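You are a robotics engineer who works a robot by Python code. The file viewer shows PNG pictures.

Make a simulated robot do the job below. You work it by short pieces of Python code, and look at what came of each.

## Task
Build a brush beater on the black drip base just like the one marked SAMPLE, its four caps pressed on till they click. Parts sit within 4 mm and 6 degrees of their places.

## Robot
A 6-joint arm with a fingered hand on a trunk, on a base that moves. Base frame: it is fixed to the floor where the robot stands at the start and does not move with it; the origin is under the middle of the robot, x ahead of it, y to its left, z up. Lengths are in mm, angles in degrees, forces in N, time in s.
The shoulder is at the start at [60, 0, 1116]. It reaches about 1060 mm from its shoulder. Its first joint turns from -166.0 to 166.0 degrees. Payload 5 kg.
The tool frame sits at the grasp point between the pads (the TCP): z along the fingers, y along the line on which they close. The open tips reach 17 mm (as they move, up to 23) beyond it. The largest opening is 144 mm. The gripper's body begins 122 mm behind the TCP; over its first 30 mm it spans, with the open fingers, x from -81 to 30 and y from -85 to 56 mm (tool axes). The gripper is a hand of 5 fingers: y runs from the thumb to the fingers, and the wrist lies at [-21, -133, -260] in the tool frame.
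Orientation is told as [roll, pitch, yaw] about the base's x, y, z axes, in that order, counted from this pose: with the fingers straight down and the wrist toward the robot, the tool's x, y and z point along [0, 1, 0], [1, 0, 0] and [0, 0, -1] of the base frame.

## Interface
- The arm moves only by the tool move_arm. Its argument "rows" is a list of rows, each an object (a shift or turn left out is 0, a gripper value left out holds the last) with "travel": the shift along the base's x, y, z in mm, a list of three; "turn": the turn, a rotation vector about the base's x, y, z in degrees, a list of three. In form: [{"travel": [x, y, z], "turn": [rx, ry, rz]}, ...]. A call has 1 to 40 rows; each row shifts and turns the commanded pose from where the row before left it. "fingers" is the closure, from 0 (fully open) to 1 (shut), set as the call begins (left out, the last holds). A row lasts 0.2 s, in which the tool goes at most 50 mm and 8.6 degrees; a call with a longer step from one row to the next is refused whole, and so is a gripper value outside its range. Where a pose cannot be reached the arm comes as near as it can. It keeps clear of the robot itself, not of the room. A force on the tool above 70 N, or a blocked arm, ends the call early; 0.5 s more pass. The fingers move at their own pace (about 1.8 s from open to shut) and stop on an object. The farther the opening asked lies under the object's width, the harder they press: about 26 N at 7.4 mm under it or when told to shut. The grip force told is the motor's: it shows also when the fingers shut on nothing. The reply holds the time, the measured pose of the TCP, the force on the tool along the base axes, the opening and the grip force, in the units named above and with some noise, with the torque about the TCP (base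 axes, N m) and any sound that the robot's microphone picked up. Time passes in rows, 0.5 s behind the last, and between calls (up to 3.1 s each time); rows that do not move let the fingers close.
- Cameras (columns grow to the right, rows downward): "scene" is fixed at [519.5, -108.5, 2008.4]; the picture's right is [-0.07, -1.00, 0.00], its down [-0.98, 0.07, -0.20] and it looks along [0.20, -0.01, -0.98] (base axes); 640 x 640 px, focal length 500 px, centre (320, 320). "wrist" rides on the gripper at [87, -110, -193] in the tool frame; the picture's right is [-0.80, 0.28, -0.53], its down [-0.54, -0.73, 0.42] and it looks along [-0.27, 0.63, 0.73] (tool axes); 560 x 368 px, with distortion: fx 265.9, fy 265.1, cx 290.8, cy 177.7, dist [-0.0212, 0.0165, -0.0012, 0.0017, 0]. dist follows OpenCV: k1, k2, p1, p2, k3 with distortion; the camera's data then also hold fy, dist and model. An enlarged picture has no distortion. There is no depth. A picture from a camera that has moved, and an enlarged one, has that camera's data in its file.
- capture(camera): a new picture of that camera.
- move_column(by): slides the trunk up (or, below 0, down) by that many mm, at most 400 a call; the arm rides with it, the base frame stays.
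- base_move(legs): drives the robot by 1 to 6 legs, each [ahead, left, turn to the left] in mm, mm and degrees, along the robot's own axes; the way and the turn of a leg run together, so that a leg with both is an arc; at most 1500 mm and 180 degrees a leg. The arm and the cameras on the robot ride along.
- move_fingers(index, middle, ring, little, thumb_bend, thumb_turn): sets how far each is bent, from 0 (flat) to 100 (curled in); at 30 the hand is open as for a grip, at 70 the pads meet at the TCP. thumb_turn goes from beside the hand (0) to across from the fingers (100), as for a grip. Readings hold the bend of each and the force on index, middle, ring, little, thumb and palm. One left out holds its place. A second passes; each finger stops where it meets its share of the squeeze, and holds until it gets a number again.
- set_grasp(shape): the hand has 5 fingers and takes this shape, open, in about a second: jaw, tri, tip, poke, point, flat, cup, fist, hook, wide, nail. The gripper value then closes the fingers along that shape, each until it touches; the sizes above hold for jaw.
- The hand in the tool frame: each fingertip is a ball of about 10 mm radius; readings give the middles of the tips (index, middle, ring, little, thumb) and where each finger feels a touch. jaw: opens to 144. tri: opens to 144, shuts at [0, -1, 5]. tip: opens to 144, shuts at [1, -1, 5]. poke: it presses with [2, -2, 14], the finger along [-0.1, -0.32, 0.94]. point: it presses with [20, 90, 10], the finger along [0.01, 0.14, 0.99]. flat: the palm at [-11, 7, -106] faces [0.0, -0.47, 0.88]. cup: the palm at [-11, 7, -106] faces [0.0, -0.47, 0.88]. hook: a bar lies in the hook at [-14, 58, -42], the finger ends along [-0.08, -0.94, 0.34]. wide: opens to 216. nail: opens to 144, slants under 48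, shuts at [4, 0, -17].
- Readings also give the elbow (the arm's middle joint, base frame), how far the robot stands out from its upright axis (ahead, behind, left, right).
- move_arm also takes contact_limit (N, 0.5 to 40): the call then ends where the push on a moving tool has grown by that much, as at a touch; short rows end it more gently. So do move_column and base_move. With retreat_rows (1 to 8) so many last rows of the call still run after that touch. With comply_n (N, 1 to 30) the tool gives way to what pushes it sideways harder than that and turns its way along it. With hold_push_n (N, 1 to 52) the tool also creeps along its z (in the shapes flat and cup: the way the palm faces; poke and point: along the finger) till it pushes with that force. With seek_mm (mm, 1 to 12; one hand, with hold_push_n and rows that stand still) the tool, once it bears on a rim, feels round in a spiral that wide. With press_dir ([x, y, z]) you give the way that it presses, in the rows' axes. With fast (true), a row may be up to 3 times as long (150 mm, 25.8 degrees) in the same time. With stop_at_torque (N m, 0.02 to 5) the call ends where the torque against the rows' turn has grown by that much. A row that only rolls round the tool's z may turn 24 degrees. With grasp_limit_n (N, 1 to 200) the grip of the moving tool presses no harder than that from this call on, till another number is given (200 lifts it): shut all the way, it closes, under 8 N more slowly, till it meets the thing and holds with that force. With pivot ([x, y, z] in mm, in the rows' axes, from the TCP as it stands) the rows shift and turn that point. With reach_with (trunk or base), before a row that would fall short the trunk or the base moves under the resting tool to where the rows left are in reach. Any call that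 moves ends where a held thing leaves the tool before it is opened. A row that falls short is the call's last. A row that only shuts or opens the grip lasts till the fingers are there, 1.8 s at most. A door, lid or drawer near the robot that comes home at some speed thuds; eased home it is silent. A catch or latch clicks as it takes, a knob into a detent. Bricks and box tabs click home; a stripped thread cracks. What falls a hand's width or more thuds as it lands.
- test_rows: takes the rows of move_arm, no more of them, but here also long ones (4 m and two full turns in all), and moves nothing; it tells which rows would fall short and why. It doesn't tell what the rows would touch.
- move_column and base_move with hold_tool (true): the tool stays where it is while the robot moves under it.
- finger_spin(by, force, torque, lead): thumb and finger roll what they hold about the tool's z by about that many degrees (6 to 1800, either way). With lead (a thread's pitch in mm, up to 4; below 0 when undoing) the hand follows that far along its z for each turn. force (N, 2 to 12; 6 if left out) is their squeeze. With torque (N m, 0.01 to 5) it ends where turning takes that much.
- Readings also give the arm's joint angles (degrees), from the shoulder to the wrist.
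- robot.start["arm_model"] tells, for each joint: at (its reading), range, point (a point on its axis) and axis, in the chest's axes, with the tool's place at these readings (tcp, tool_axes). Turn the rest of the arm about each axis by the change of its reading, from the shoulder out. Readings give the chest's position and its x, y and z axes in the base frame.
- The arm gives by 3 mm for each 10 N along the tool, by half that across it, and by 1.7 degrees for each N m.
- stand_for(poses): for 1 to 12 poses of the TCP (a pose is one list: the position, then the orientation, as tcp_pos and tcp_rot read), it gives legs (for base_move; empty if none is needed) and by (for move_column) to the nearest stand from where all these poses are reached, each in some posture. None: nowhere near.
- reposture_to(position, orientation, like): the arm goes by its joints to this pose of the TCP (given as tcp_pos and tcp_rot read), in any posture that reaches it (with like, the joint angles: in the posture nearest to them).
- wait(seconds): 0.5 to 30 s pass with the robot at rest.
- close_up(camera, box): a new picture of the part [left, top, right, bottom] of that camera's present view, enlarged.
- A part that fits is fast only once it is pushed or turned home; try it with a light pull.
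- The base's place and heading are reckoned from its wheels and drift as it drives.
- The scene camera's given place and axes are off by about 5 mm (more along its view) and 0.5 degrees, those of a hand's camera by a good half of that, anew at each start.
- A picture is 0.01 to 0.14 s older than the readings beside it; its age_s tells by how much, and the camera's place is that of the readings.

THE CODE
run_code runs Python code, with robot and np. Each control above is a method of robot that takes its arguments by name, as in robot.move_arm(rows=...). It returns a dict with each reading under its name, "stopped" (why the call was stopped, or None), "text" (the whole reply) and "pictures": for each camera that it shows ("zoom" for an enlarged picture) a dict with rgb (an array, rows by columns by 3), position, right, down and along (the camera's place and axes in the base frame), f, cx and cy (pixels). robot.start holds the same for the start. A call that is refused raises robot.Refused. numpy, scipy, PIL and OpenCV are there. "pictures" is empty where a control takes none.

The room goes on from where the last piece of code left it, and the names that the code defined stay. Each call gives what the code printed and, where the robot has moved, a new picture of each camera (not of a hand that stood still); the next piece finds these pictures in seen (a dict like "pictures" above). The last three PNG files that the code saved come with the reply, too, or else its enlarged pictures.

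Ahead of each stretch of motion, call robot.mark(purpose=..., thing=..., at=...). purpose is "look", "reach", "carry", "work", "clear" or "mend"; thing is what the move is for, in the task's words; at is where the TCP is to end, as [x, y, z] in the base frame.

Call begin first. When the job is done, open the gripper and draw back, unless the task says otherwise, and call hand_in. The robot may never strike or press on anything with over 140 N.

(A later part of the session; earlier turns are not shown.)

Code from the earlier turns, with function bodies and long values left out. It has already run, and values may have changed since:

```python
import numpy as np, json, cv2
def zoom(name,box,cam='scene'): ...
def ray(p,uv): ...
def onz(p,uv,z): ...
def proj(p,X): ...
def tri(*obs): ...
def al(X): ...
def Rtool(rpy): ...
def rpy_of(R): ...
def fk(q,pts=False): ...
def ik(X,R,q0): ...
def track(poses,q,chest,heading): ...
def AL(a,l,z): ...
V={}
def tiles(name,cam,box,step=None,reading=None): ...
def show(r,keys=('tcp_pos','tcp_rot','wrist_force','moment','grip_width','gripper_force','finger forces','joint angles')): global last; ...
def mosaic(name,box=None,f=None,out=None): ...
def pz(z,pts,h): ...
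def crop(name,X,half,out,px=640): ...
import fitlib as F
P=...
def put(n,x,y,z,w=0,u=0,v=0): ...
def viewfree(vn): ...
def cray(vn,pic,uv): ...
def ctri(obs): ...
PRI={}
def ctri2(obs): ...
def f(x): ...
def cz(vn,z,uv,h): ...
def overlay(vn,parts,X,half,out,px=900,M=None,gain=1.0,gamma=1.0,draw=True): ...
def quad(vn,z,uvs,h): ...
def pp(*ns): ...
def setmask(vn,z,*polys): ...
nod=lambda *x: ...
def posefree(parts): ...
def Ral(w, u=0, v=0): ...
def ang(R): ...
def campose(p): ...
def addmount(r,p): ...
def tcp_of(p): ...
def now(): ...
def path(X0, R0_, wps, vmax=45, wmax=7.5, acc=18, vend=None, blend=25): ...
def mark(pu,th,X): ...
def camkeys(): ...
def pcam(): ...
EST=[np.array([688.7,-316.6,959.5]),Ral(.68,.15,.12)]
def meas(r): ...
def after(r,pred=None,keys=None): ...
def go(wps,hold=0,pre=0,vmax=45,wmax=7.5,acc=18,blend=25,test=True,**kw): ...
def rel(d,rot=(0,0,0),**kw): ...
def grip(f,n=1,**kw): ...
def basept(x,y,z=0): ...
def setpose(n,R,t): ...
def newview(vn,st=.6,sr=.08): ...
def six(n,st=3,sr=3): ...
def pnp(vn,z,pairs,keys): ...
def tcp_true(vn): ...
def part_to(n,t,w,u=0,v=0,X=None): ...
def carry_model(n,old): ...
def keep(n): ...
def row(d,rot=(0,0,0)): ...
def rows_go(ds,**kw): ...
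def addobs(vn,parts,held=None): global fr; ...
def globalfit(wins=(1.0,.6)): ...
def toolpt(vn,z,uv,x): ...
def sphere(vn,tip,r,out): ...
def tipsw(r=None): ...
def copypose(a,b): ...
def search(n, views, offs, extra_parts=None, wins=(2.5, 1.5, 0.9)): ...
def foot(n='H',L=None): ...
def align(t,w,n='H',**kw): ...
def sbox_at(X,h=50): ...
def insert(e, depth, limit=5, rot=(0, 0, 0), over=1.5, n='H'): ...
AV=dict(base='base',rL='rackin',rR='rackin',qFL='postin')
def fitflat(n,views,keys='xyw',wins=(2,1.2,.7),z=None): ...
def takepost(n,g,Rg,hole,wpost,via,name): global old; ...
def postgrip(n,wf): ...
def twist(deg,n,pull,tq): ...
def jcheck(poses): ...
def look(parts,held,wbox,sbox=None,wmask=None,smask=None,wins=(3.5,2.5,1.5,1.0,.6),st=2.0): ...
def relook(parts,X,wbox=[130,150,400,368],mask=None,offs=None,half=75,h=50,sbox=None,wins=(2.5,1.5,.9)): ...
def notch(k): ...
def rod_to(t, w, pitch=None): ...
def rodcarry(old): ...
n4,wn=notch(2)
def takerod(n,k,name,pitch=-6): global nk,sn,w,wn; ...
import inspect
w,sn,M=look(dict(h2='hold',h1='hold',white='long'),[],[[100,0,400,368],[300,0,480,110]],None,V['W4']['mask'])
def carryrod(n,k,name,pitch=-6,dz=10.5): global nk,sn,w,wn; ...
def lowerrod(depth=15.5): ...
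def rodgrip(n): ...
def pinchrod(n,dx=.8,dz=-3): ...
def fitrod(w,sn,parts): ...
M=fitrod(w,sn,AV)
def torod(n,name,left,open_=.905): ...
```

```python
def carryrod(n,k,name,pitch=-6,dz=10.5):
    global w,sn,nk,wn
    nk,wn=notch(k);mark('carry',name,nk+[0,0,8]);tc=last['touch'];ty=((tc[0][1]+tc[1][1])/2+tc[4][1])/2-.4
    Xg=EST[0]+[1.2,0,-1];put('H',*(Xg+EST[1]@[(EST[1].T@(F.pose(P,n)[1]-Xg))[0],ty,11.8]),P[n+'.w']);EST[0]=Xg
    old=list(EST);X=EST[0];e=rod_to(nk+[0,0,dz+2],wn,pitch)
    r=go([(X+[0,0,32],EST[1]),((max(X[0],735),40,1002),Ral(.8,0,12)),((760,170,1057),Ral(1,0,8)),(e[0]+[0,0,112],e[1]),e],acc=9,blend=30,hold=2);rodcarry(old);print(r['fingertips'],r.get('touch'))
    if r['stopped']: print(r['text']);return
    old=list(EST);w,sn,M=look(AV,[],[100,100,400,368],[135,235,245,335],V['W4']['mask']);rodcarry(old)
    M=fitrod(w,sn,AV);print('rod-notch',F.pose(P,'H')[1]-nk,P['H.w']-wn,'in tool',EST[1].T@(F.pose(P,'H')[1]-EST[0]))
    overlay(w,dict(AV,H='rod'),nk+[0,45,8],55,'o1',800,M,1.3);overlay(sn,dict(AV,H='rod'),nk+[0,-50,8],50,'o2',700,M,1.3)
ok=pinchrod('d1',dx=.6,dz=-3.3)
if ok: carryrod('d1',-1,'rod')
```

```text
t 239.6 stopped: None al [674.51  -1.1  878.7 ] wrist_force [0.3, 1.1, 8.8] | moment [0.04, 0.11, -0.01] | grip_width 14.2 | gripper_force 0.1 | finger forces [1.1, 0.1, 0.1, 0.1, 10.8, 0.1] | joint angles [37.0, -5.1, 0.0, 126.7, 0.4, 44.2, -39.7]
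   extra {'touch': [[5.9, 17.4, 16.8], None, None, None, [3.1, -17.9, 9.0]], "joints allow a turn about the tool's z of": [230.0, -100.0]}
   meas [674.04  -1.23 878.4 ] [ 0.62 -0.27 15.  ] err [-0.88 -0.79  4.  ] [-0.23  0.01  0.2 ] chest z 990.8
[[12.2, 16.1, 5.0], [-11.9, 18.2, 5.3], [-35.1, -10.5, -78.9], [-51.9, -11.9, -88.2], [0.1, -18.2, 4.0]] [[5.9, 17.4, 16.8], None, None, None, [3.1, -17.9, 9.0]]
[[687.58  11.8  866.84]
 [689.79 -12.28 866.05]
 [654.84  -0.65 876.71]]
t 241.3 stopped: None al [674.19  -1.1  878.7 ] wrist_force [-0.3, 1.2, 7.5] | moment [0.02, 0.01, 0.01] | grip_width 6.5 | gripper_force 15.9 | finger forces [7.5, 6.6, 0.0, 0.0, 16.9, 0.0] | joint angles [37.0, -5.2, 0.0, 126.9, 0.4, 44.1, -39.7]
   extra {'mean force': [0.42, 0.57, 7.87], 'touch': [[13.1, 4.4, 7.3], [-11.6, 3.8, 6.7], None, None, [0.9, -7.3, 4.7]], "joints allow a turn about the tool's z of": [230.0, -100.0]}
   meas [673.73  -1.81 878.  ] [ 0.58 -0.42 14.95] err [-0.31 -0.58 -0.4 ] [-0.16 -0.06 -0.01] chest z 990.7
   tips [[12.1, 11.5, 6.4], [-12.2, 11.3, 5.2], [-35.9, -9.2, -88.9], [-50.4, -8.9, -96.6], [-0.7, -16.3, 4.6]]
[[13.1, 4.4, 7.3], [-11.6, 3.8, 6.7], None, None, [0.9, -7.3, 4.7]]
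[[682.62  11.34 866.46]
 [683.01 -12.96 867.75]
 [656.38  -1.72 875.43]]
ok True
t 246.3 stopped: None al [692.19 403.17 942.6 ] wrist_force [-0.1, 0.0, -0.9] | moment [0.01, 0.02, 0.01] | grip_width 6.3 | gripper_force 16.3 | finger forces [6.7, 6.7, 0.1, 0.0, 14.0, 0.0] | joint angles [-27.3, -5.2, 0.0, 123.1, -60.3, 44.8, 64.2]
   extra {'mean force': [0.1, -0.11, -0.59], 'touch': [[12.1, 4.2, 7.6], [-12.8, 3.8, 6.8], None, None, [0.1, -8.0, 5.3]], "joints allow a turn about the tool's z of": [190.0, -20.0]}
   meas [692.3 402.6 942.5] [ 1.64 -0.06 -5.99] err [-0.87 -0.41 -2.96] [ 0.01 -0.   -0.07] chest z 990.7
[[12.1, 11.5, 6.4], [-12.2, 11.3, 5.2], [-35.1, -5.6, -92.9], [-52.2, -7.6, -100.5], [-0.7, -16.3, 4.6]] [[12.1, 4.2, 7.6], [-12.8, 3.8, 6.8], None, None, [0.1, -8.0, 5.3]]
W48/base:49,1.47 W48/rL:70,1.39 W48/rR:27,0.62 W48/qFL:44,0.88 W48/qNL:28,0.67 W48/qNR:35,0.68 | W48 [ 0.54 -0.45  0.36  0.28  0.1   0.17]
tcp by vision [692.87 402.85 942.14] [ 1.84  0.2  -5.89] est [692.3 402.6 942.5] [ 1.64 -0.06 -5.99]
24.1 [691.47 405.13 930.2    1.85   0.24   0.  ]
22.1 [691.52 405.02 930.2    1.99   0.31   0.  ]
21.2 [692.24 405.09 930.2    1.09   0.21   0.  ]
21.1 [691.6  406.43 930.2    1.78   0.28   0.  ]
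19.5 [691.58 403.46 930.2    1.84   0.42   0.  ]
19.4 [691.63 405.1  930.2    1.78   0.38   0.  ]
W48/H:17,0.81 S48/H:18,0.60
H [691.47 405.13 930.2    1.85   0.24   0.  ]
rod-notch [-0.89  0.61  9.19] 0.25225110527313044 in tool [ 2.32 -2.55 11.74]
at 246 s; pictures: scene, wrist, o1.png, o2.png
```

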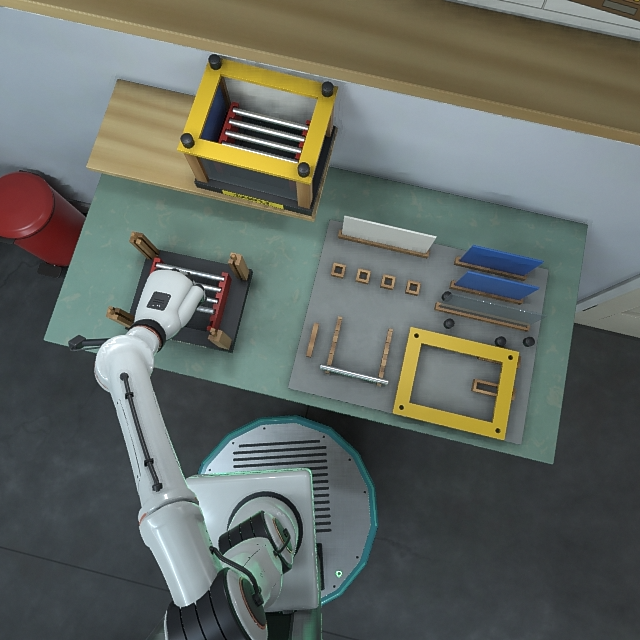

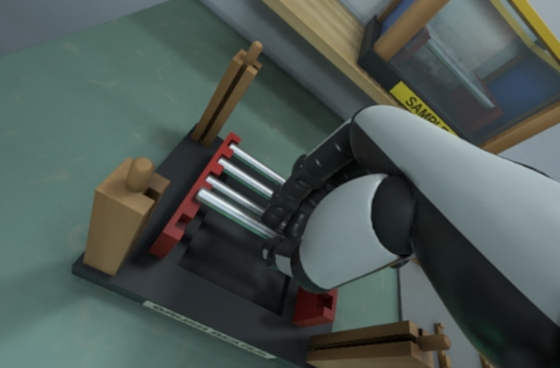

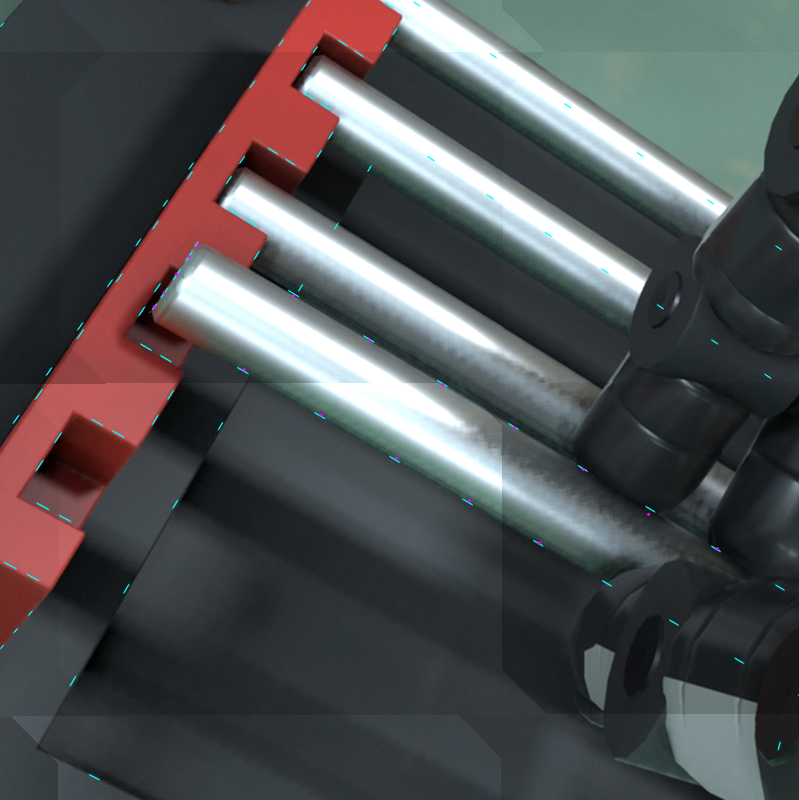

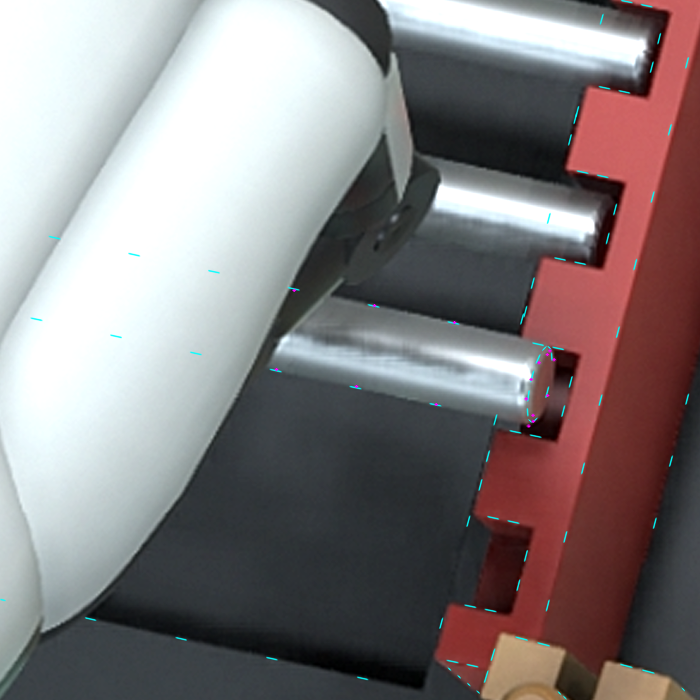

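```python
lowerrod()
```

```text
t 248.6 stopped: stopped in row 9: the force on the tool changed by as much as was asked; the commanded pose now lies on the row's line, as far along as the tool got al [693.18 403.69 930.8 ] wrist_force [-0.6, 1.0, 1.1] | moment [-0.05, 0.01, -0.02] | grip_width 6.7 | gripper_force 15.7 | finger forces [7.2, 8.1, 0.0, 0.0, 14.6, 0.0] | joint angles [-27.2, -4.2, 0.0, 124.0, -61.7, 43.4, 66.8]
   extra {'touch': [[12.2, 3.8, 6.9], [-12.3, 6.6, 7.1], None, None, [0.1, -8.1, 5.2]], "joints allow a turn about the tool's z of": [190.0, -20.0], 'stopped in row 9': "the force on the tool changed by as much as was asked; the commanded pose now lies on the row's line, as far along as the tool got"}
   meas [692.87 403.86 930.59] [ 1.67 -0.06 -6.02] err [-0.89  1.62  5.54] [-0.07 -0.13  0.07] chest z 990.7
down 11.54986559756253 rod z 918.6336927177991 [[12.1, 10.9, 5.3], [-12.6, 11.6, 3.8], [-35.1, -5.6, -92.9], [-52.2, -7.6, -100.5], [-0.7, -16.3, 4.6]] [[12.2, 3.8, 6.9], [-12.3, 6.6, 7.1], None, None, [0.1, -8.1, 5.2]]
at 249 s; pictures: scene, wrist
```

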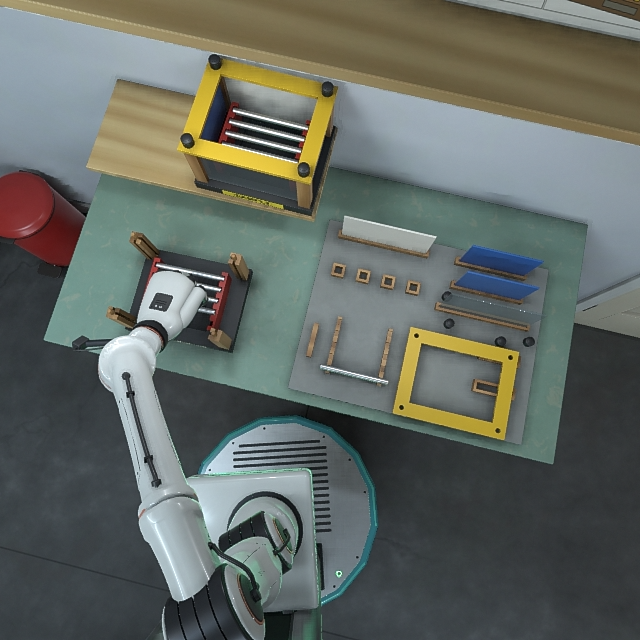

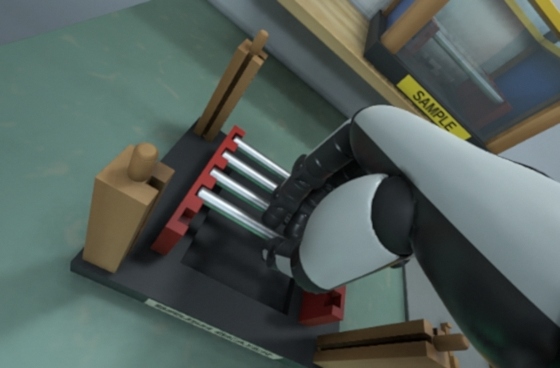

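```python
PITCH=11
torod('d0','rod',['d0']);print(tipsw())
```

```text
t 249.5 stopped: None al [691.43 402.93 932.6 ] wrist_force [-0.3, 1.2, 1.2] | moment [0.01, -0.02, 0.01] | grip_width 11.1 | gripper_force 0.0 | finger forces [1.1, 1.0, 0.0, 0.0, 0.0, 0.1] | joint angles [-27.3, -4.5, 0.0, 124.2, -61.6, 43.5, 66.7]
   extra {'touch': [[9.2, 17.1, 11.5], [-15.7, 16.9, 11.0], None, None, None], "joints allow a turn about the tool's z of": [180.0, -20.0]}
   meas [690.74 402.21 931.44] [ 1.63 -0.05 -6.03] err [-0.93 -1.65 -0.15] [ 0.01 -0.01 -0.04] chest z 990.7
t 254.3 stopped: None al [646.09  -4.13 890.8 ] wrist_force [0.1, 0.2, -0.2] | moment [0.0, -0.01, 0.0] | grip_width 13.0 | gripper_force 0.1 | finger forces [0.1, 0.0, 0.0, 0.0, 0.1, 0.0] | joint angles [40.5, -13.2, 0.0, 133.3, 5.8, 42.4, -46.1]
   extra {"joints allow a turn about the tool's z of": [10.0, -100.0]}
   meas [645.8   -4.73 890.74] [ 0.54 -0.37 10.76] err [ 1.34  0.52 -0.26] [-0.34 -0.24  0.17] chest z 990.3
[[12.0, 17.1, 5.0], [-12.3, 17.1, 5.6], [-35.2, -10.3, -78.3], [-51.6, -11.9, -88.5], [-0.4, -18.1, 3.2]]
W49/h2:53,0.29 W49/h1:46,0.29 W49/white:21,0.38 | W49 [ 1.2  -0.07 -0.94  0.03  0.01 -0.1 ]
tcp by vision [646.53  -5.4  889.68] [ 0.46 -0.39 10.83] est [645.13  -4.99 890.87] [ 0.47 -0.18 10.88]
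W49/d0:19,0.13 d0 [641.66  -5.73 866.88   0.45   0.     0.  ]
[[661.88   7.37 878.91]
 [661.98 -16.93 878.45]
 [627.76  -5.27 887.36]]
at 254 s; pictures: scene, wrist, o1.png, o2.png
```

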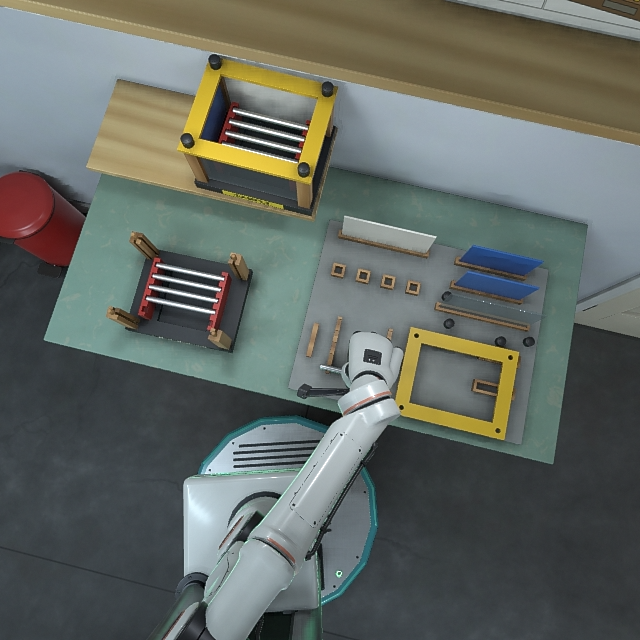

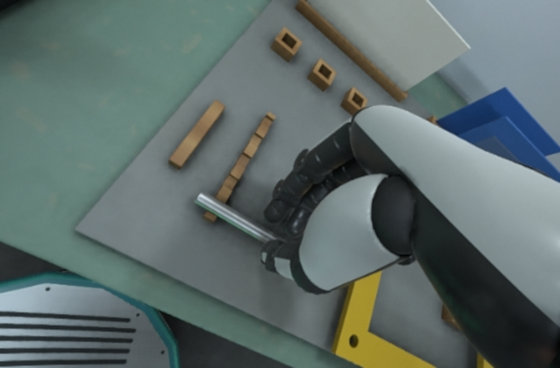

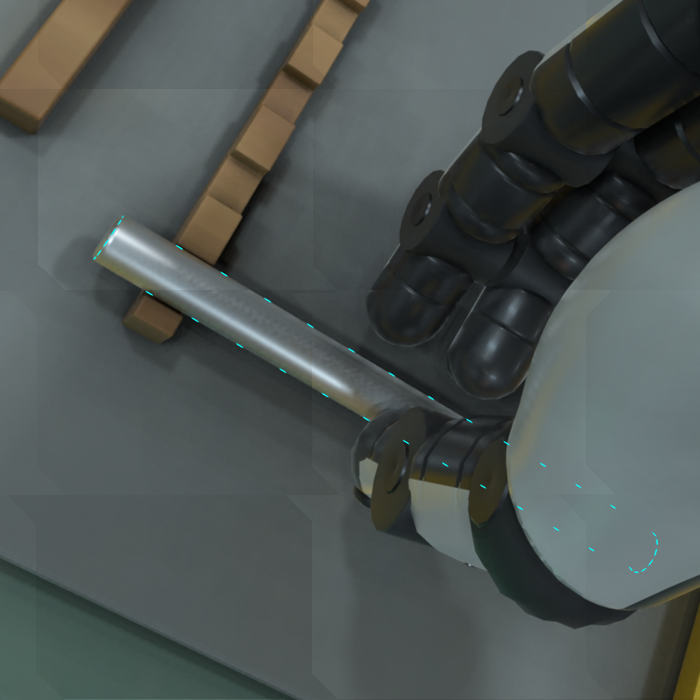

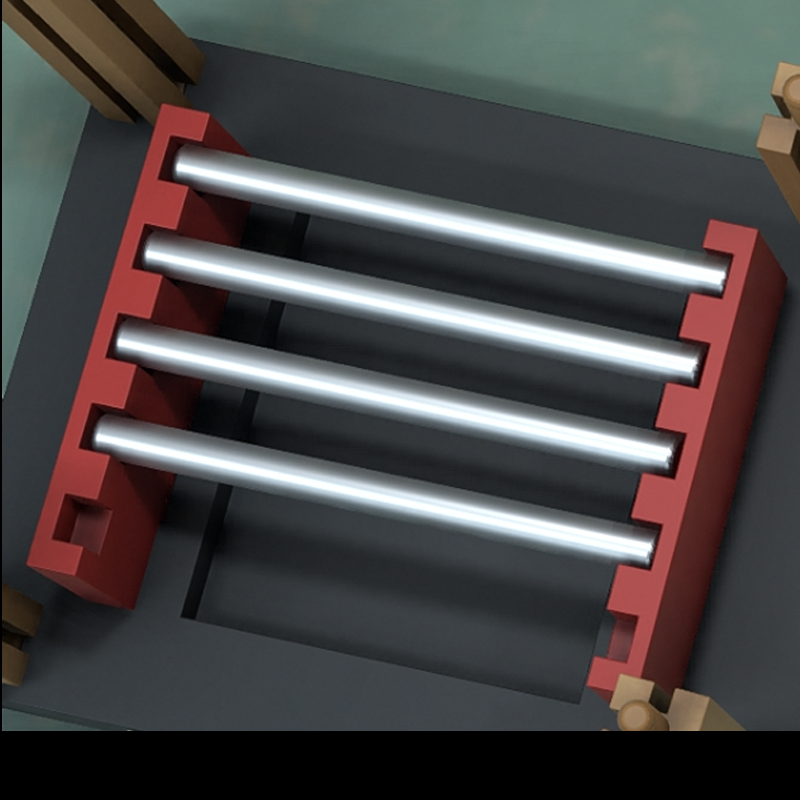

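```python
g=np.array([644.3,P['d0.y']-.4,877.3]);Rg=Ral(P['d0.w'],0,12)
nk,wn=notch(-2);print(nk,wn)
for pit in (-6,0):
    Re=Ral(wn,0,pit);e=nk+[0,0,-2]-Re@[0,-1,10.8]
    rows=path(*EST,[(g,Rg),(g+[0,0,32],Rg),((735,40,1002),Ral(.8,0,12)),((760,170,1057),Ral(1,0,8)),(e+[0,0,125],Re),(e,Re)],45,7.5,18,blend=5)
    print(len(rows),robot.test_rows(rows=rows)['text'])
```

```text
[666.36 403.69 920.99] 1.59496742799202
18 every row is in reach
fingertips at the last pose, as now bent (base frame): [[776.0, 191.0, 929.0], [770.0, 168.0, 928.0], [729.0, 155.0, 1009.0], [721.0, 140.0, 1018.0], [739.0, 189.0, 926.0]]
18 every row is in reach
fingertips at the last pose, as now bent (base frame): [[777.0, 191.0, 926.0], [770.0, 168.0, 925.0], [738.0, 153.0, 1010.0], [731.0, 137.0, 1019.0], [740.0, 189.0, 927.0]]
at 254 s; pictures: scene, wrist
```

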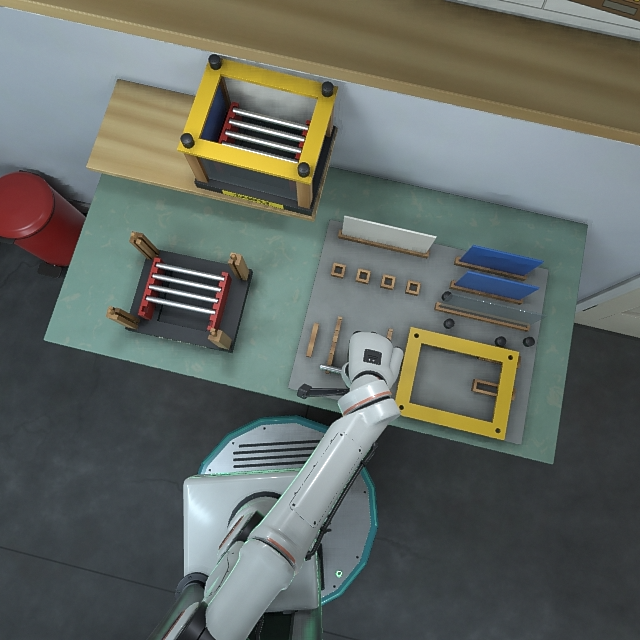

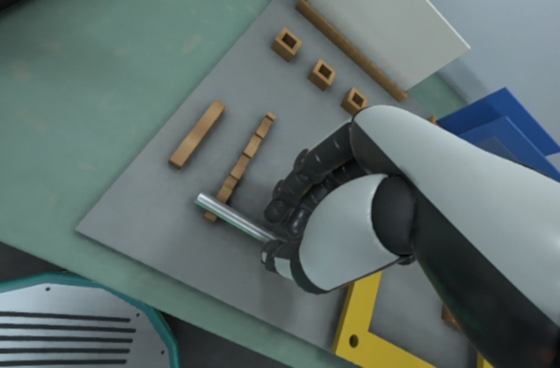

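```python
r=go([(g+[0,0,6],Rg),(g+[0,0,-.5],Rg)],acc=4,blend=2,contact_limit=5);print(r['fingertips'],r.get('touch'));print(tipsw())
r=grip(1.0,n=2,grasp_limit_n=16);tc=r.get('touch');print(tc);print(tipsw());ft=r['fingertips']
ok=tc and tc[4] and tc[0] and tc[1] and (tc[4][2]-ft[4][2])+(tc[0][2]-ft[0][2]+tc[1][2]-ft[1][2])/2<5
RODZ=10.9
exec(inspect.getsource(carryrod).replace('11.8','RODZ'));exec(inspect.getsource(fitrod).replace('11.8','RODZ'))
if ok: carryrod('d0',-2,'rod',dz=9.5)
```

```text
t 255.4 stopped: None al [644.28  -5.03 878.3 ] wrist_force [-0.4, -0.4, 1.8] | moment [0.01, -0.05, 0.0] | grip_width 13.0 | gripper_force 0.2 | finger forces [1.9, 0.0, 0.0, 0.1, 0.1, 0.1] | joint angles [40.9, -11.4, 0.0, 133.5, 6.8, 41.7, -47.0]
   extra {'touch': [[6.6, 18.7, 16.6], None, None, None, None], "joints allow a turn about the tool's z of": [10.0, -100.0]}
   meas [644.19  -5.85 877.87] [ 0.62  0.13 11.73] err [-0.11  0.28  1.07] [ 0.16 -0.27  0.15] chest z 990.3
[[12.0, 17.1, 5.0], [-12.3, 17.1, 5.6], [-35.2, -10.3, -78.3], [-51.6, -11.9, -88.5], [-0.4, -18.1, 3.2]] [[6.6, 18.7, 16.6], None, None, None, None]
[[659.4    6.88 866.4 ]
 [659.5  -17.42 865.74]
 [625.44  -5.85 875.36]]
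t 256.7 stopped: None al [643.84  -4.96 878.3 ] wrist_force [1.2, -0.5, 1.1] | moment [0.0, 0.0, -0.01] | grip_width 6.0 | gripper_force 15.7 | finger forces [8.5, 7.7, 0.1, 0.0, 16.6, 0.0] | joint angles [40.9, -11.5, 0.0, 133.6, 6.8, 41.7, -47.0]
   extra {'mean force': [0.27, -0.08, 1.92], 'touch': [[12.4, 6.1, 6.5], [-13.0, 5.5, 6.7], None, None, [-0.6, -5.3, 5.7]], "joints allow a turn about the tool's z of": [10.0, -100.0]}
   meas [643.77  -5.78 877.9 ] [ 0.61  0.12 11.71] err [-0.48  0.21  0.57] [ 0.07 -0.15  0.07] chest z 990.3
   tips [[12.8, 12.9, 6.0], [-13.2, 12.5, 6.5], [-35.3, -9.4, -86.5], [-51.7, -8.5, -96.0], [-0.1, -14.6, 4.0]]
[[12.4, 6.1, 6.5], [-13.0, 5.5, 6.7], None, None, [-0.6, -5.3, 5.7]]
[[654.85   7.76 866.59]
 [654.6  -18.24 866.09]
 [628.46  -5.42 874.12]]
t 261.9 stopped: None al [663.17 403.4  944.1 ] wrist_force [0.0, 0.1, -0.1] | moment [0.0, 0.02, 0.0] | grip_width 6.0 | gripper_force 15.9 | finger forces [7.9, 7.6, 0.0, 0.0, 15.5, 0.0] | joint angles [-30.1, -8.6, 0.0, 126.1, -60.2, 47.2, 65.1]
   extra {'mean force': [-0.08, 0.07, -0.66], 'touch': [[12.5, 5.2, 7.2], [-13.4, 6.3, 7.3], None, None, [-0.2, -6.1, 5.6]], "joints allow a turn about the tool's z of": [180.0, -20.0]}
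   meas [663.24 403.54 944.2 ] [ 1.62  0.4  -5.41] err [-2.13  0.06  0.86] [ 0.07  0.59 -0.12] chest z 990.0
[[12.8, 12.9, 6.0], [-13.2, 12.5, 6.5], [-34.5, -6.8, -93.2], [-51.8, -7.9, -100.3], [-0.1, -14.6, 4.0]] [[12.5, 5.2, 7.2], [-13.4, 6.3, 7.3], None, None, [-0.2, -6.1, 5.6]]
W50/base:53,1.78 W50/rL:68,1.14 W50/rR:7,1.33 W50/qFL:33,0.69 W50/qNL:73,1.72 W50/qNR:44,0.80 | W50 [-0.11 -0.39  0.15 -0.15 -0.03  0.1 ]
tcp by vision [663.47 403.03 944.74] [ 1.74  0.31 -5.36] est [663.24 403.54 944.2 ] [ 1.62  0.4  -5.41]
25.9 [664.   404.67 933.87   1.61   0.12   0.  ]
23.3 [664.1  403.03 933.87   1.46  -0.32   0.  ]
22.7 [664.03 403.06 933.87   1.31  -0.42   0.  ]
22.6 [664.14 401.76 933.87   1.57  -0.13   0.  ]
20.8 [663.96 403.19 933.87   1.49  -0.09   0.  ]
18.0 [665.67 403.1  933.87   2.09  -0.22   0.  ]
W50/H:17,0.50 S50/H:18,0.48
H [664.   404.67 933.87   1.61   0.12   0.  ]
rod-notch [-2.37  0.98 12.89] 0.018310519664028968 in tool [ 1.6  -0.44 10.88]
at 262 s; pictures: scene, wrist, o1.png, o2.png
```

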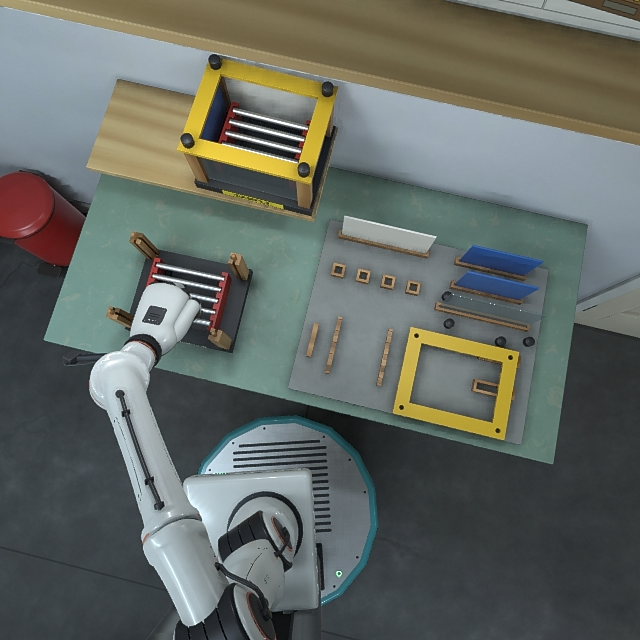

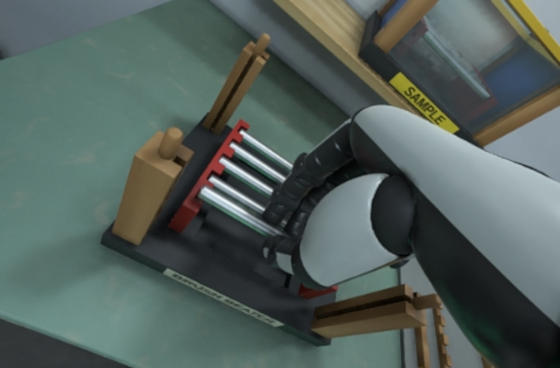

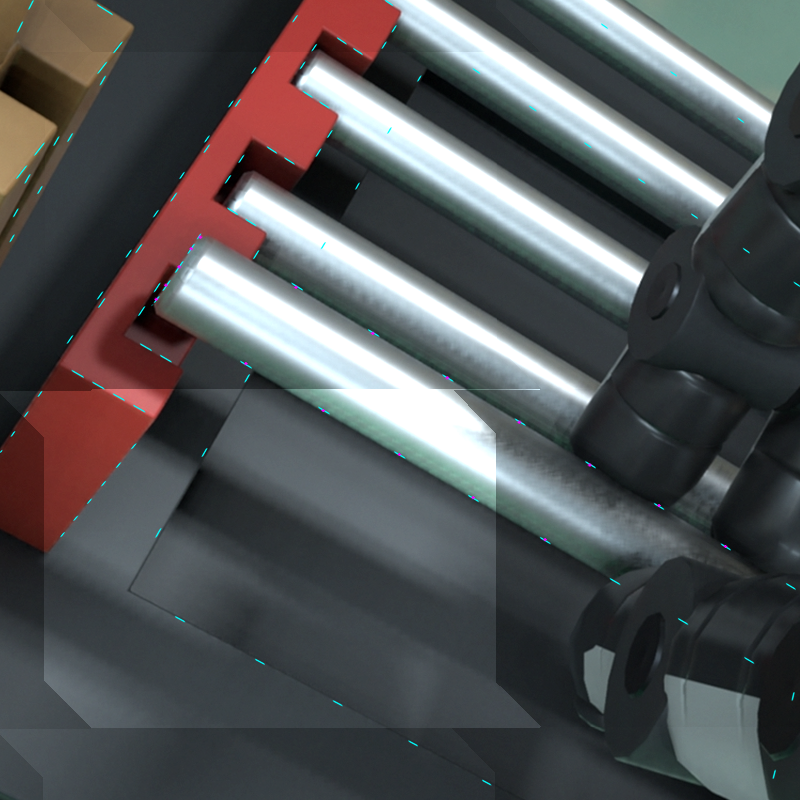

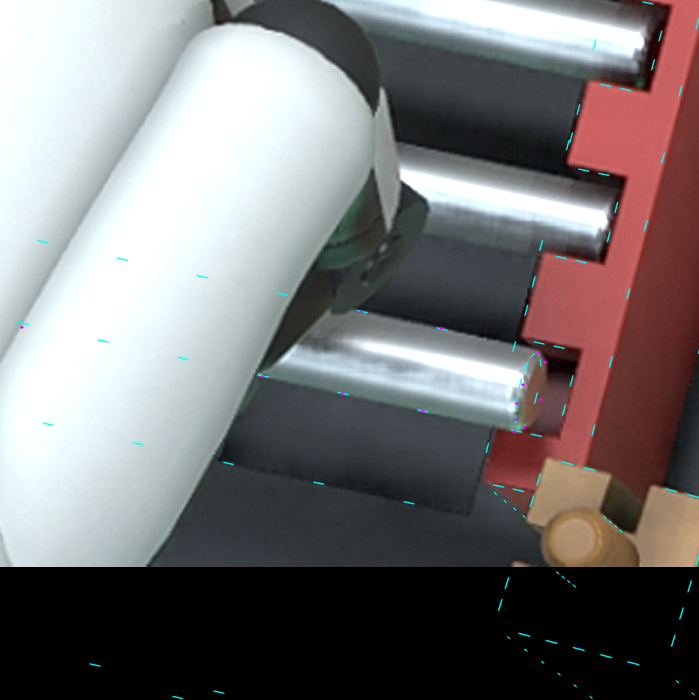

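```python
nk=nk+[0,-.4,0]
lowerrod()
pp('white','bl1','bl2','glass','qFL','qFR','qNL','qNR','base')
print({k:round(v,2) for k,v in P.items() if '.' not in k})
```

```text
t 264.2 stopped: stopped in row 9: the force on the tool changed by as much as was asked; the commanded pose now lies on the row's line, as far along as the tool got al [665.33 401.89 932.3 ] wrist_force [-0.9, 0.7, 0.3] | moment [-0.03, 0.0, -0.01] | grip_width 6.1 | gripper_force 16.1 | finger forces [7.9, 9.3, 0.1, 0.0, 16.2, 0.0] | joint angles [-29.6, -7.5, 0.0, 126.9, -61.5, 45.3, 67.6]
   extra {'touch': [[13.5, 6.1, 6.9], [-12.9, 7.7, 6.8], None, None, [0.3, -6.5, 6.1]], "joints allow a turn about the tool's z of": [180.0, -20.0], 'stopped in row 9': "the force on the tool changed by as much as was asked; the commanded pose now lies on the row's line, as far along as the tool got"}
   meas [665.36 401.99 931.77] [ 1.59  0.31 -5.38] err [-0.47  0.34  7.82] [ 0.09 -0.02 -0.13] chest z 990.0
down 12.970506487864327 rod z 920.9044660052944 [[12.8, 12.9, 6.0], [-13.4, 13.3, 4.8], [-34.5, -6.8, -93.2], [-51.8, -7.9, -100.3], [-0.1, -14.6, 4.0]] [[13.5, 6.1, 6.9], [-12.9, 7.7, 6.8], None, None, [0.3, -6.5, 6.1]]
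white [961.94  -2.76 972.23   0.49   0.    -0.08]
bl1 [ 904.15 -263.38  972.23    0.45    0.     -0.07]
bl2 [ 964.09 -262.9   972.21    0.48    0.     -0.07]
glass [ 847.47 -263.91  972.33    0.48    0.      1.47]
qFL [798.52 515.58 991.04 -87.67   0.03  -0.09]
qFR [804.21 299.88 991.59 181.27   0.01  -0.03]
qNL [632.08 511.35 991.12   1.9    0.16   0.02]
qNR [638.67 295.17 990.66  89.39   0.08  -0.04]
base [718.39 405.43 871.     1.67   0.     0.  ]
{'fX': 99.95, 'fY': 124.97, 'fix': 69.11, 'fiy': 94.17, 'ft': 7.69, 'hx': 83.04, 'hy': 108.06, 'fr': 5.71, 'bX': 100.02, 'bY': 124.94, 'bt': 24.13, 'brx': 66.23, 'bry': 58.24, 'bsy': 78.02, 'bsl': 40.54, 'bsw': 7.53, 'bh': 8.56, 'ps': 11.86, 'pg': 2.69, 'pL': 120.1, 'pH': 21.0, 'pr': 4.75, 'pt': 7.99, 'pT': 14.8, 'rt': 6.87, 'rY': 66.9, 'rH': 51.62, 'rw': 6.58, 'rd': 8.92, 'rP': 26.01, 'rn': 13.28, 'rtt': 6.44, 'rtY': 39.53, 'rT': 13.37, 'sY': 77.24, 'lY': 102.3, 'nt': 2.11, 'nH': 118.0, 'dr': 5.97, 'dY': 78.81, 'cr': 10.89, 'cH': 22.22, 'ce': 5.98, 'os': 14.66, 'oh': 8.86, 'oH': 15.73, 'tX': 205.0, 'tY': 260.0}
at 264 s; pictures: scene, wrist
```

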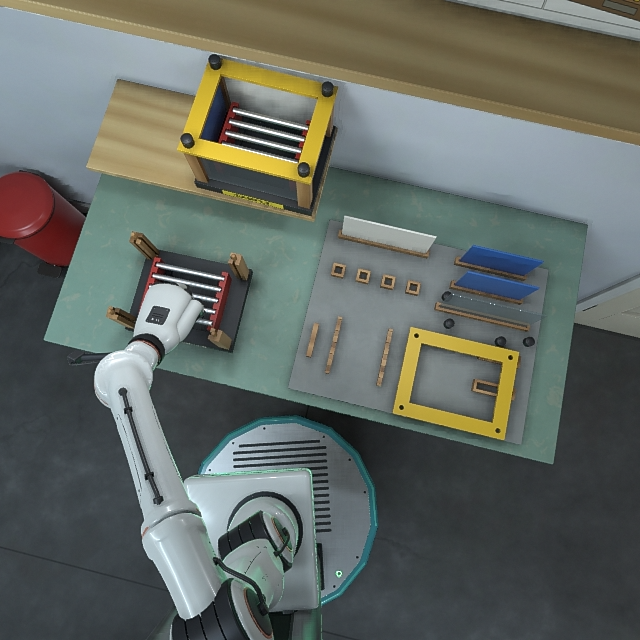

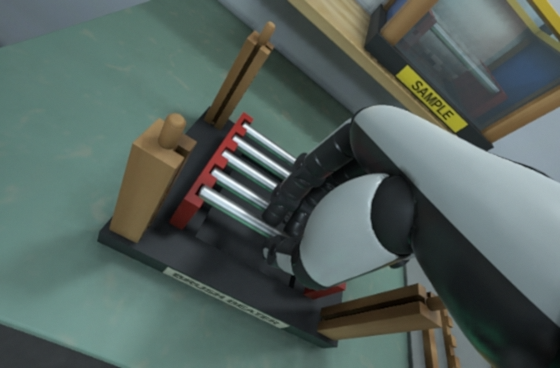

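```python
mark('clear','rod',EST[0]+[0,0,110])
rows_go([[-1.0,0,.8],[0,0,0]],fingers=.905)
DEP=25
def pangrip(n,pitch=-2):
    Rp,tp=F.pose(P,n);return tp+Rp@[0,0,-DEP],Ral(P[n+'.w'],0,pitch+P[n+'.v'])
g,Rg=pangrip('white');mark('reach','white panel',g);X=EST[0]
go([(X+[0,0,40],EST[1])],acc=18,vmax=30) if False else None
wps=[(X+[0,0,118],EST[1]),((780,230,1050),Ral(1,0,2)),((880,40,1045),Rg),(g+[0,0,85],Rg),(g,Rg)]
rows=path(*EST,wps,45,7.5,13,blend=35);print(len(rows),robot.test_rows(rows=rows)['text'])
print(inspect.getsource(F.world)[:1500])
tiles('St1','scene',[135,235,245,335]);overlay('St1',AV,basept(0,0,45),110,'o2',800,draw=False)
```

```text
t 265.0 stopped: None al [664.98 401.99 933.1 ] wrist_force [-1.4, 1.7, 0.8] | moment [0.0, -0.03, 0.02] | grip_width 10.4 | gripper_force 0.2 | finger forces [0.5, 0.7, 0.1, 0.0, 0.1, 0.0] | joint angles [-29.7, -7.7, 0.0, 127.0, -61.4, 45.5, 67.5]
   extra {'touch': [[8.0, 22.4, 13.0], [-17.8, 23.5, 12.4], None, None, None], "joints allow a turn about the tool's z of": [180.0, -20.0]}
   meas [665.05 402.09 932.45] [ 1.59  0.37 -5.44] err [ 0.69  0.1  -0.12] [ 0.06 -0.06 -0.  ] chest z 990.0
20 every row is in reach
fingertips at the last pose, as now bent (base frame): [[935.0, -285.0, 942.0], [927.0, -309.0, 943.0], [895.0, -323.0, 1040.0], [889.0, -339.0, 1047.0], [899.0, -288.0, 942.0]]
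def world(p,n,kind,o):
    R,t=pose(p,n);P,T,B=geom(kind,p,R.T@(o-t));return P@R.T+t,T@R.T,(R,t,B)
at 265 s; pictures: scene, wrist, o2.png
```

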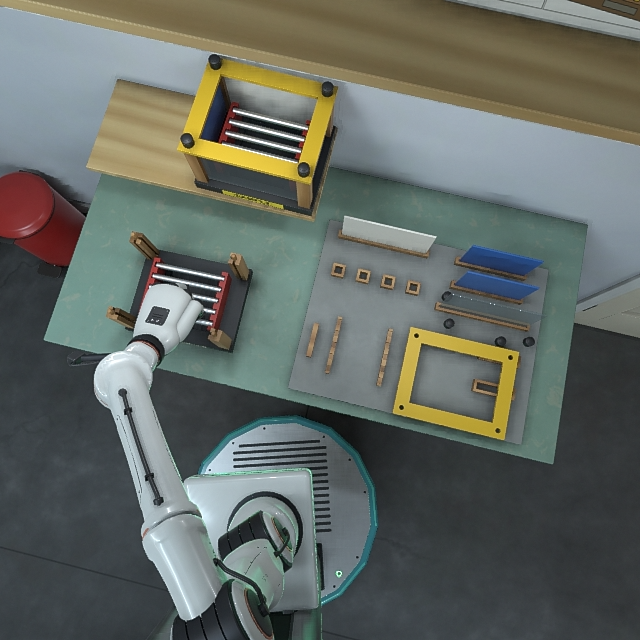

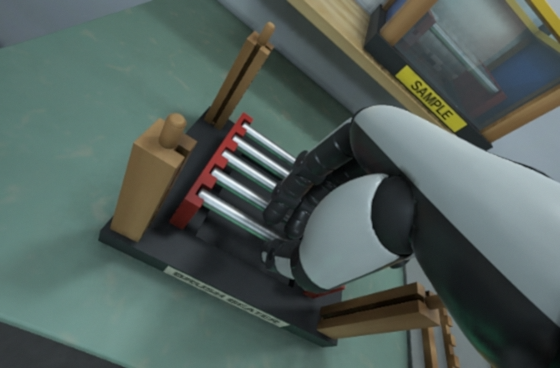

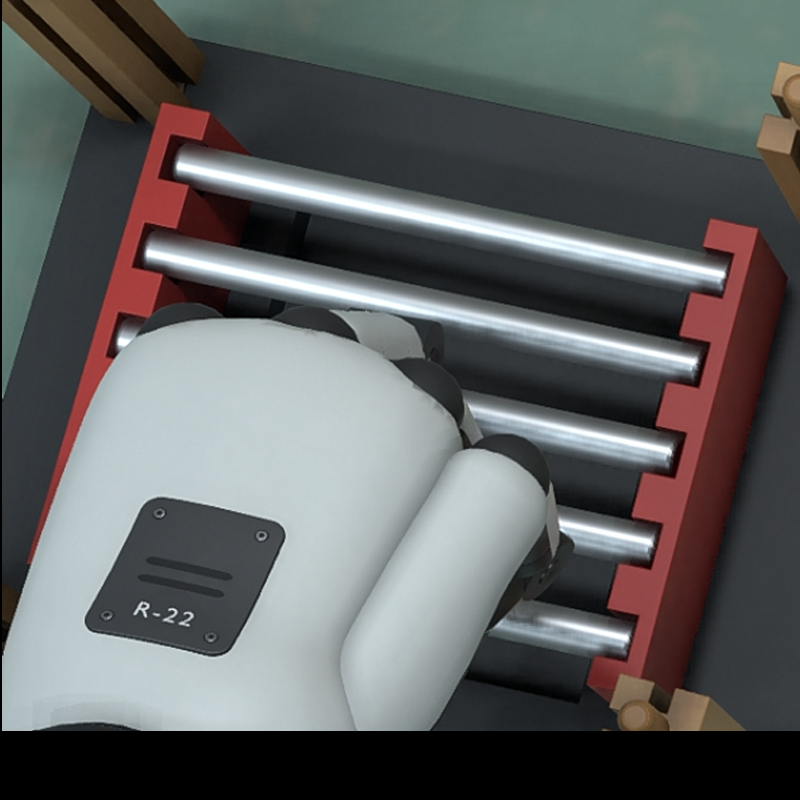

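```python
r=go(wps,acc=13,blend=35,hold=1,fingers=.885);print(r['fingertips'],r.get('touch'))
w,sn,M=look(dict(h3='hold',h4='hold',h2='hold',h1='hold',white='long') if 'h3.x' in P else dict(h2='hold',h1='hold',white='long'),[],[60,60,420,368],None,V['W4']['mask'])
overlay(w,dict(h2='hold',h1='hold',white='long'),g+[-20,30,-40],130,'o1',900,M)
tiles(sn,'scene',[135,235,245,335]);overlay(sn,AV,basept(0,0,45),110,'o2',800,draw=False);print(tipsw())
```

```text
t 270.0 stopped: None al [963.43  -1.77 948.7 ] wrist_force [0.6, -0.5, 0.9] | moment [-0.01, 0.01, 0.0] | grip_width 15.4 | gripper_force 0.0 | finger forces [0.0, 0.0, 0.1, 0.0, 0.0, 0.1] | joint angles [30.5, 23.0, 0.0, 86.2, 6.1, 38.4, -33.7]
   extra {"joints allow a turn about the tool's z of": [110.0, -80.0]}
   meas [962.68  -3.12 948.09] [ 0.4   0.12 -2.38] err [ 0.7  -0.36  0.87] [ 0.13 -0.3  -0.1 ] chest z 990.3
[[13.0, 18.3, 6.1], [-12.5, 18.0, 6.1], [-34.5, -9.8, -78.9], [-52.2, -11.0, -87.6], [0.1, -19.1, 4.7]] None
W51/h2:53,0.27 W51/h1:40,0.42 W51/white:29,0.22 | W51 [ 0.96  1.05 -0.58 -0.08 -0.06 -0.03]
tcp by vision [963.04  -3.74 947.15] [ 0.37  0.15 -2.33] est [962.33  -2.94 947.66] [ 0.44  0.06 -2.23]
[[981.69  10.1  939.23]
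 [981.56 -15.4  939.16]
 [944.35  -3.04 939.08]]
at 270 s; pictures: scene, wrist, o1.png, o2.png
```

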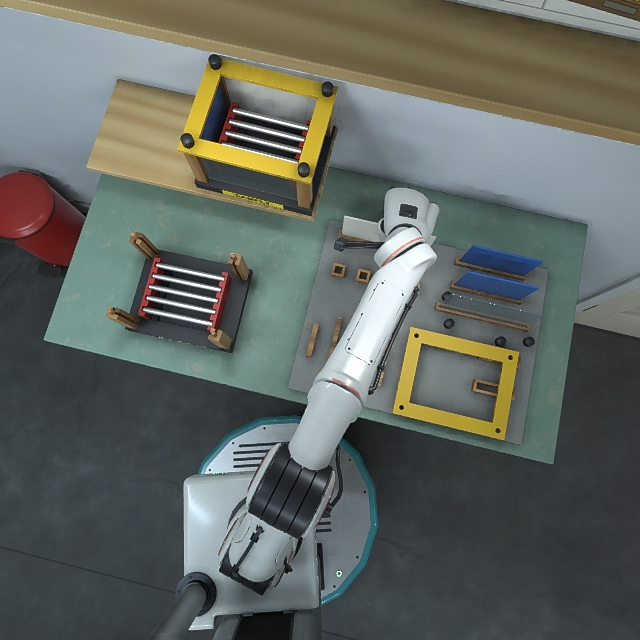

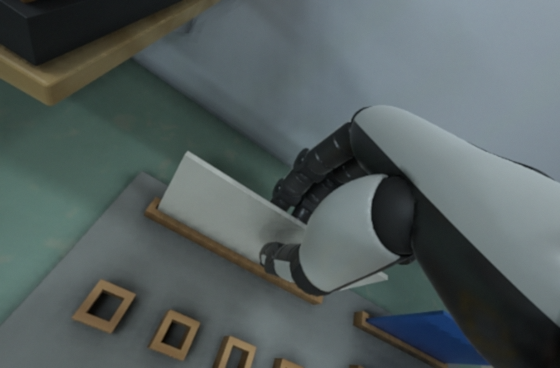

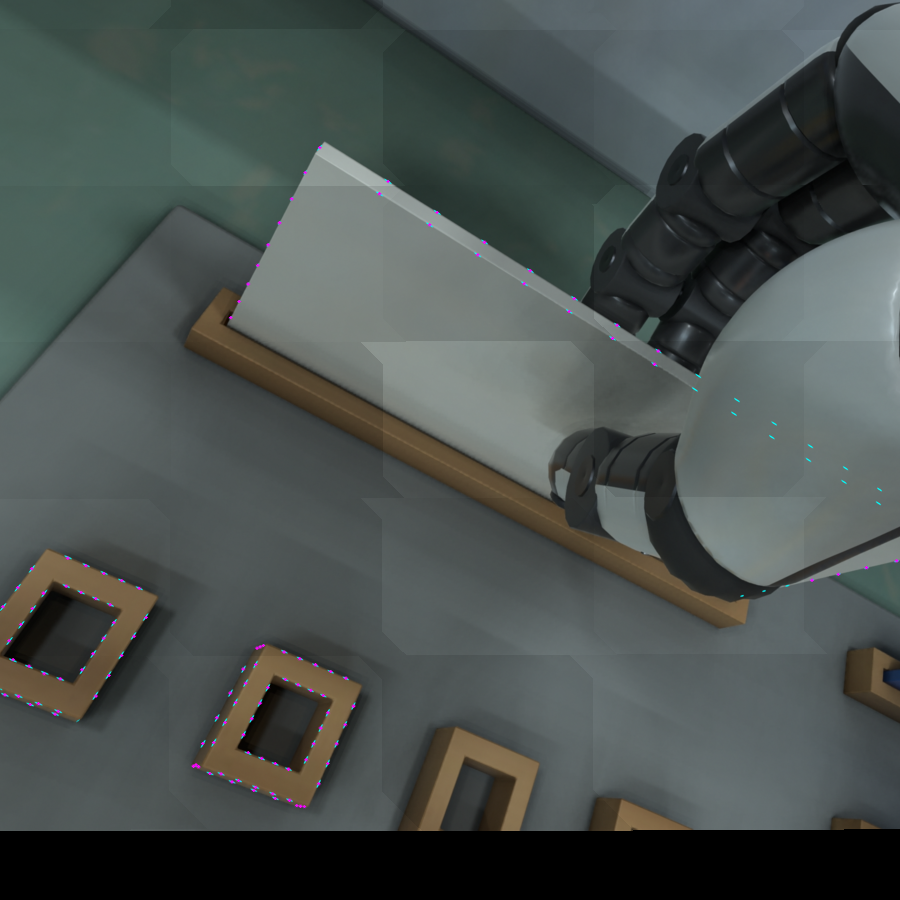

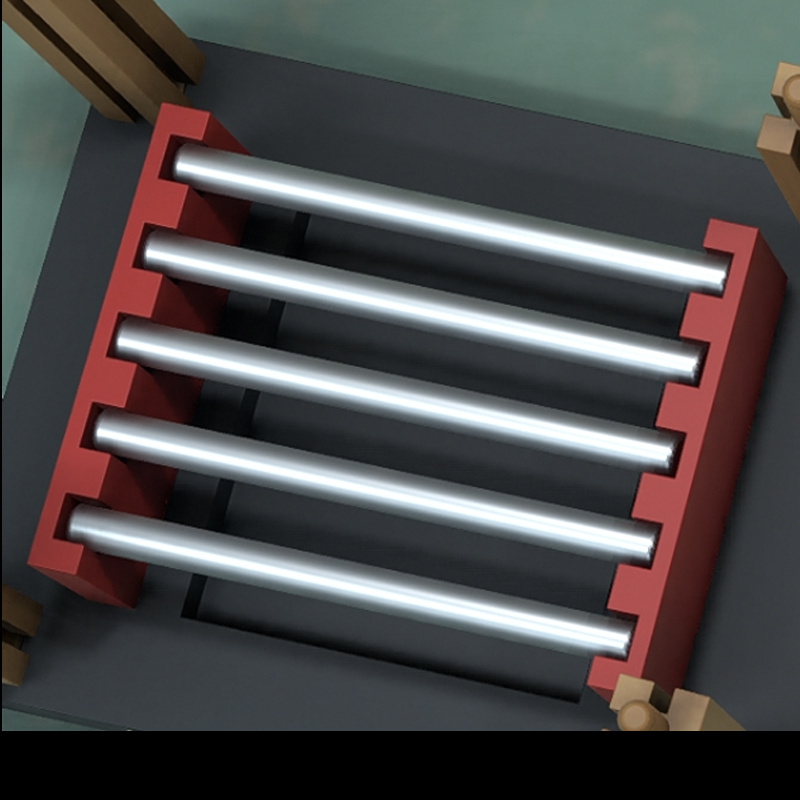

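```python
sv=[EST[0].copy(),EST[1].copy()]
r=grip(1.0,n=2,grasp_limit_n=200);print(r.get('touch'));print(tipsw())
w,sn,M=look(dict(h2='hold',h1='hold'),[],[60,60,420,368],sbox_at(g,60),V['W4']['mask'])
copypose('H','white');PV=dict(h2='hold',h1='hold',H='long')
M=search('H',{w:PV,sn:PV},[(0,0,0),(1,0,0),(-1,0,0)])
overlay(w,PV,g+[-20,30,-40],130,'o1',900,M)
```

```text
t 271.3 stopped: None al [961.46  -0.51 947.5 ] wrist_force [-0.2, -0.2, 0.4] | moment [0.05, 0.0, -0.02] | grip_width 0.0 | gripper_force 25.7 | finger forces [12.5, 13.1, 0.1, 0.0, 25.7, 0.0] | joint angles [30.5, 23.1, 0.0, 86.2, 6.0, 38.4, -33.7]
   extra {'mean force': [0.4, 0.03, 0.39], 'touch': [[13.6, 3.6, 4.8], [-11.8, 3.2, 5.6], None, None, [0.7, -1.8, 5.3]], "joints allow a turn about the tool's z of": [110.0, -80.0]}
   meas [961.79  -1.77 947.34] [ 0.36  0.2  -2.35] err [-1.26  1.97  0.19] [ 0.05 -0.02 -0.  ] chest z 990.2
   tips [[12.5, 10.1, 5.4], [-10.9, 9.1, 5.3], [-34.6, -9.9, -83.9], [-50.9, -9.5, -92.9], [0.4, -8.7, 4.7]]
[[13.6, 3.6, 4.8], [-11.8, 3.2, 5.6], None, None, [0.7, -1.8, 5.3]]
[[972.22  11.52 939.8 ]
 [971.37 -11.89 939.79]
 [953.49  -0.7  939.69]]
W52/h2:53,0.25 W52/h1:40,0.32 | W52 [ 0.88 -0.16 -1.49 -0.02 -0.04  0.05]
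tcp by vision [963.2   -3.17 945.8 ] [ 0.37  0.07 -2.25] est [961.79  -1.77 947.34] [ 0.36  0.2  -2.35]
scores [48, 48, 28]
W52/H:27,0.11 S52/H:27,0.24
H [964.67  -2.54 972.13   0.52  -0.2    1.26]
  sd [0.12 0.08 0.19 0.07 0.07 0.21]
at 271 s; pictures: scene, wrist, o1.png
```

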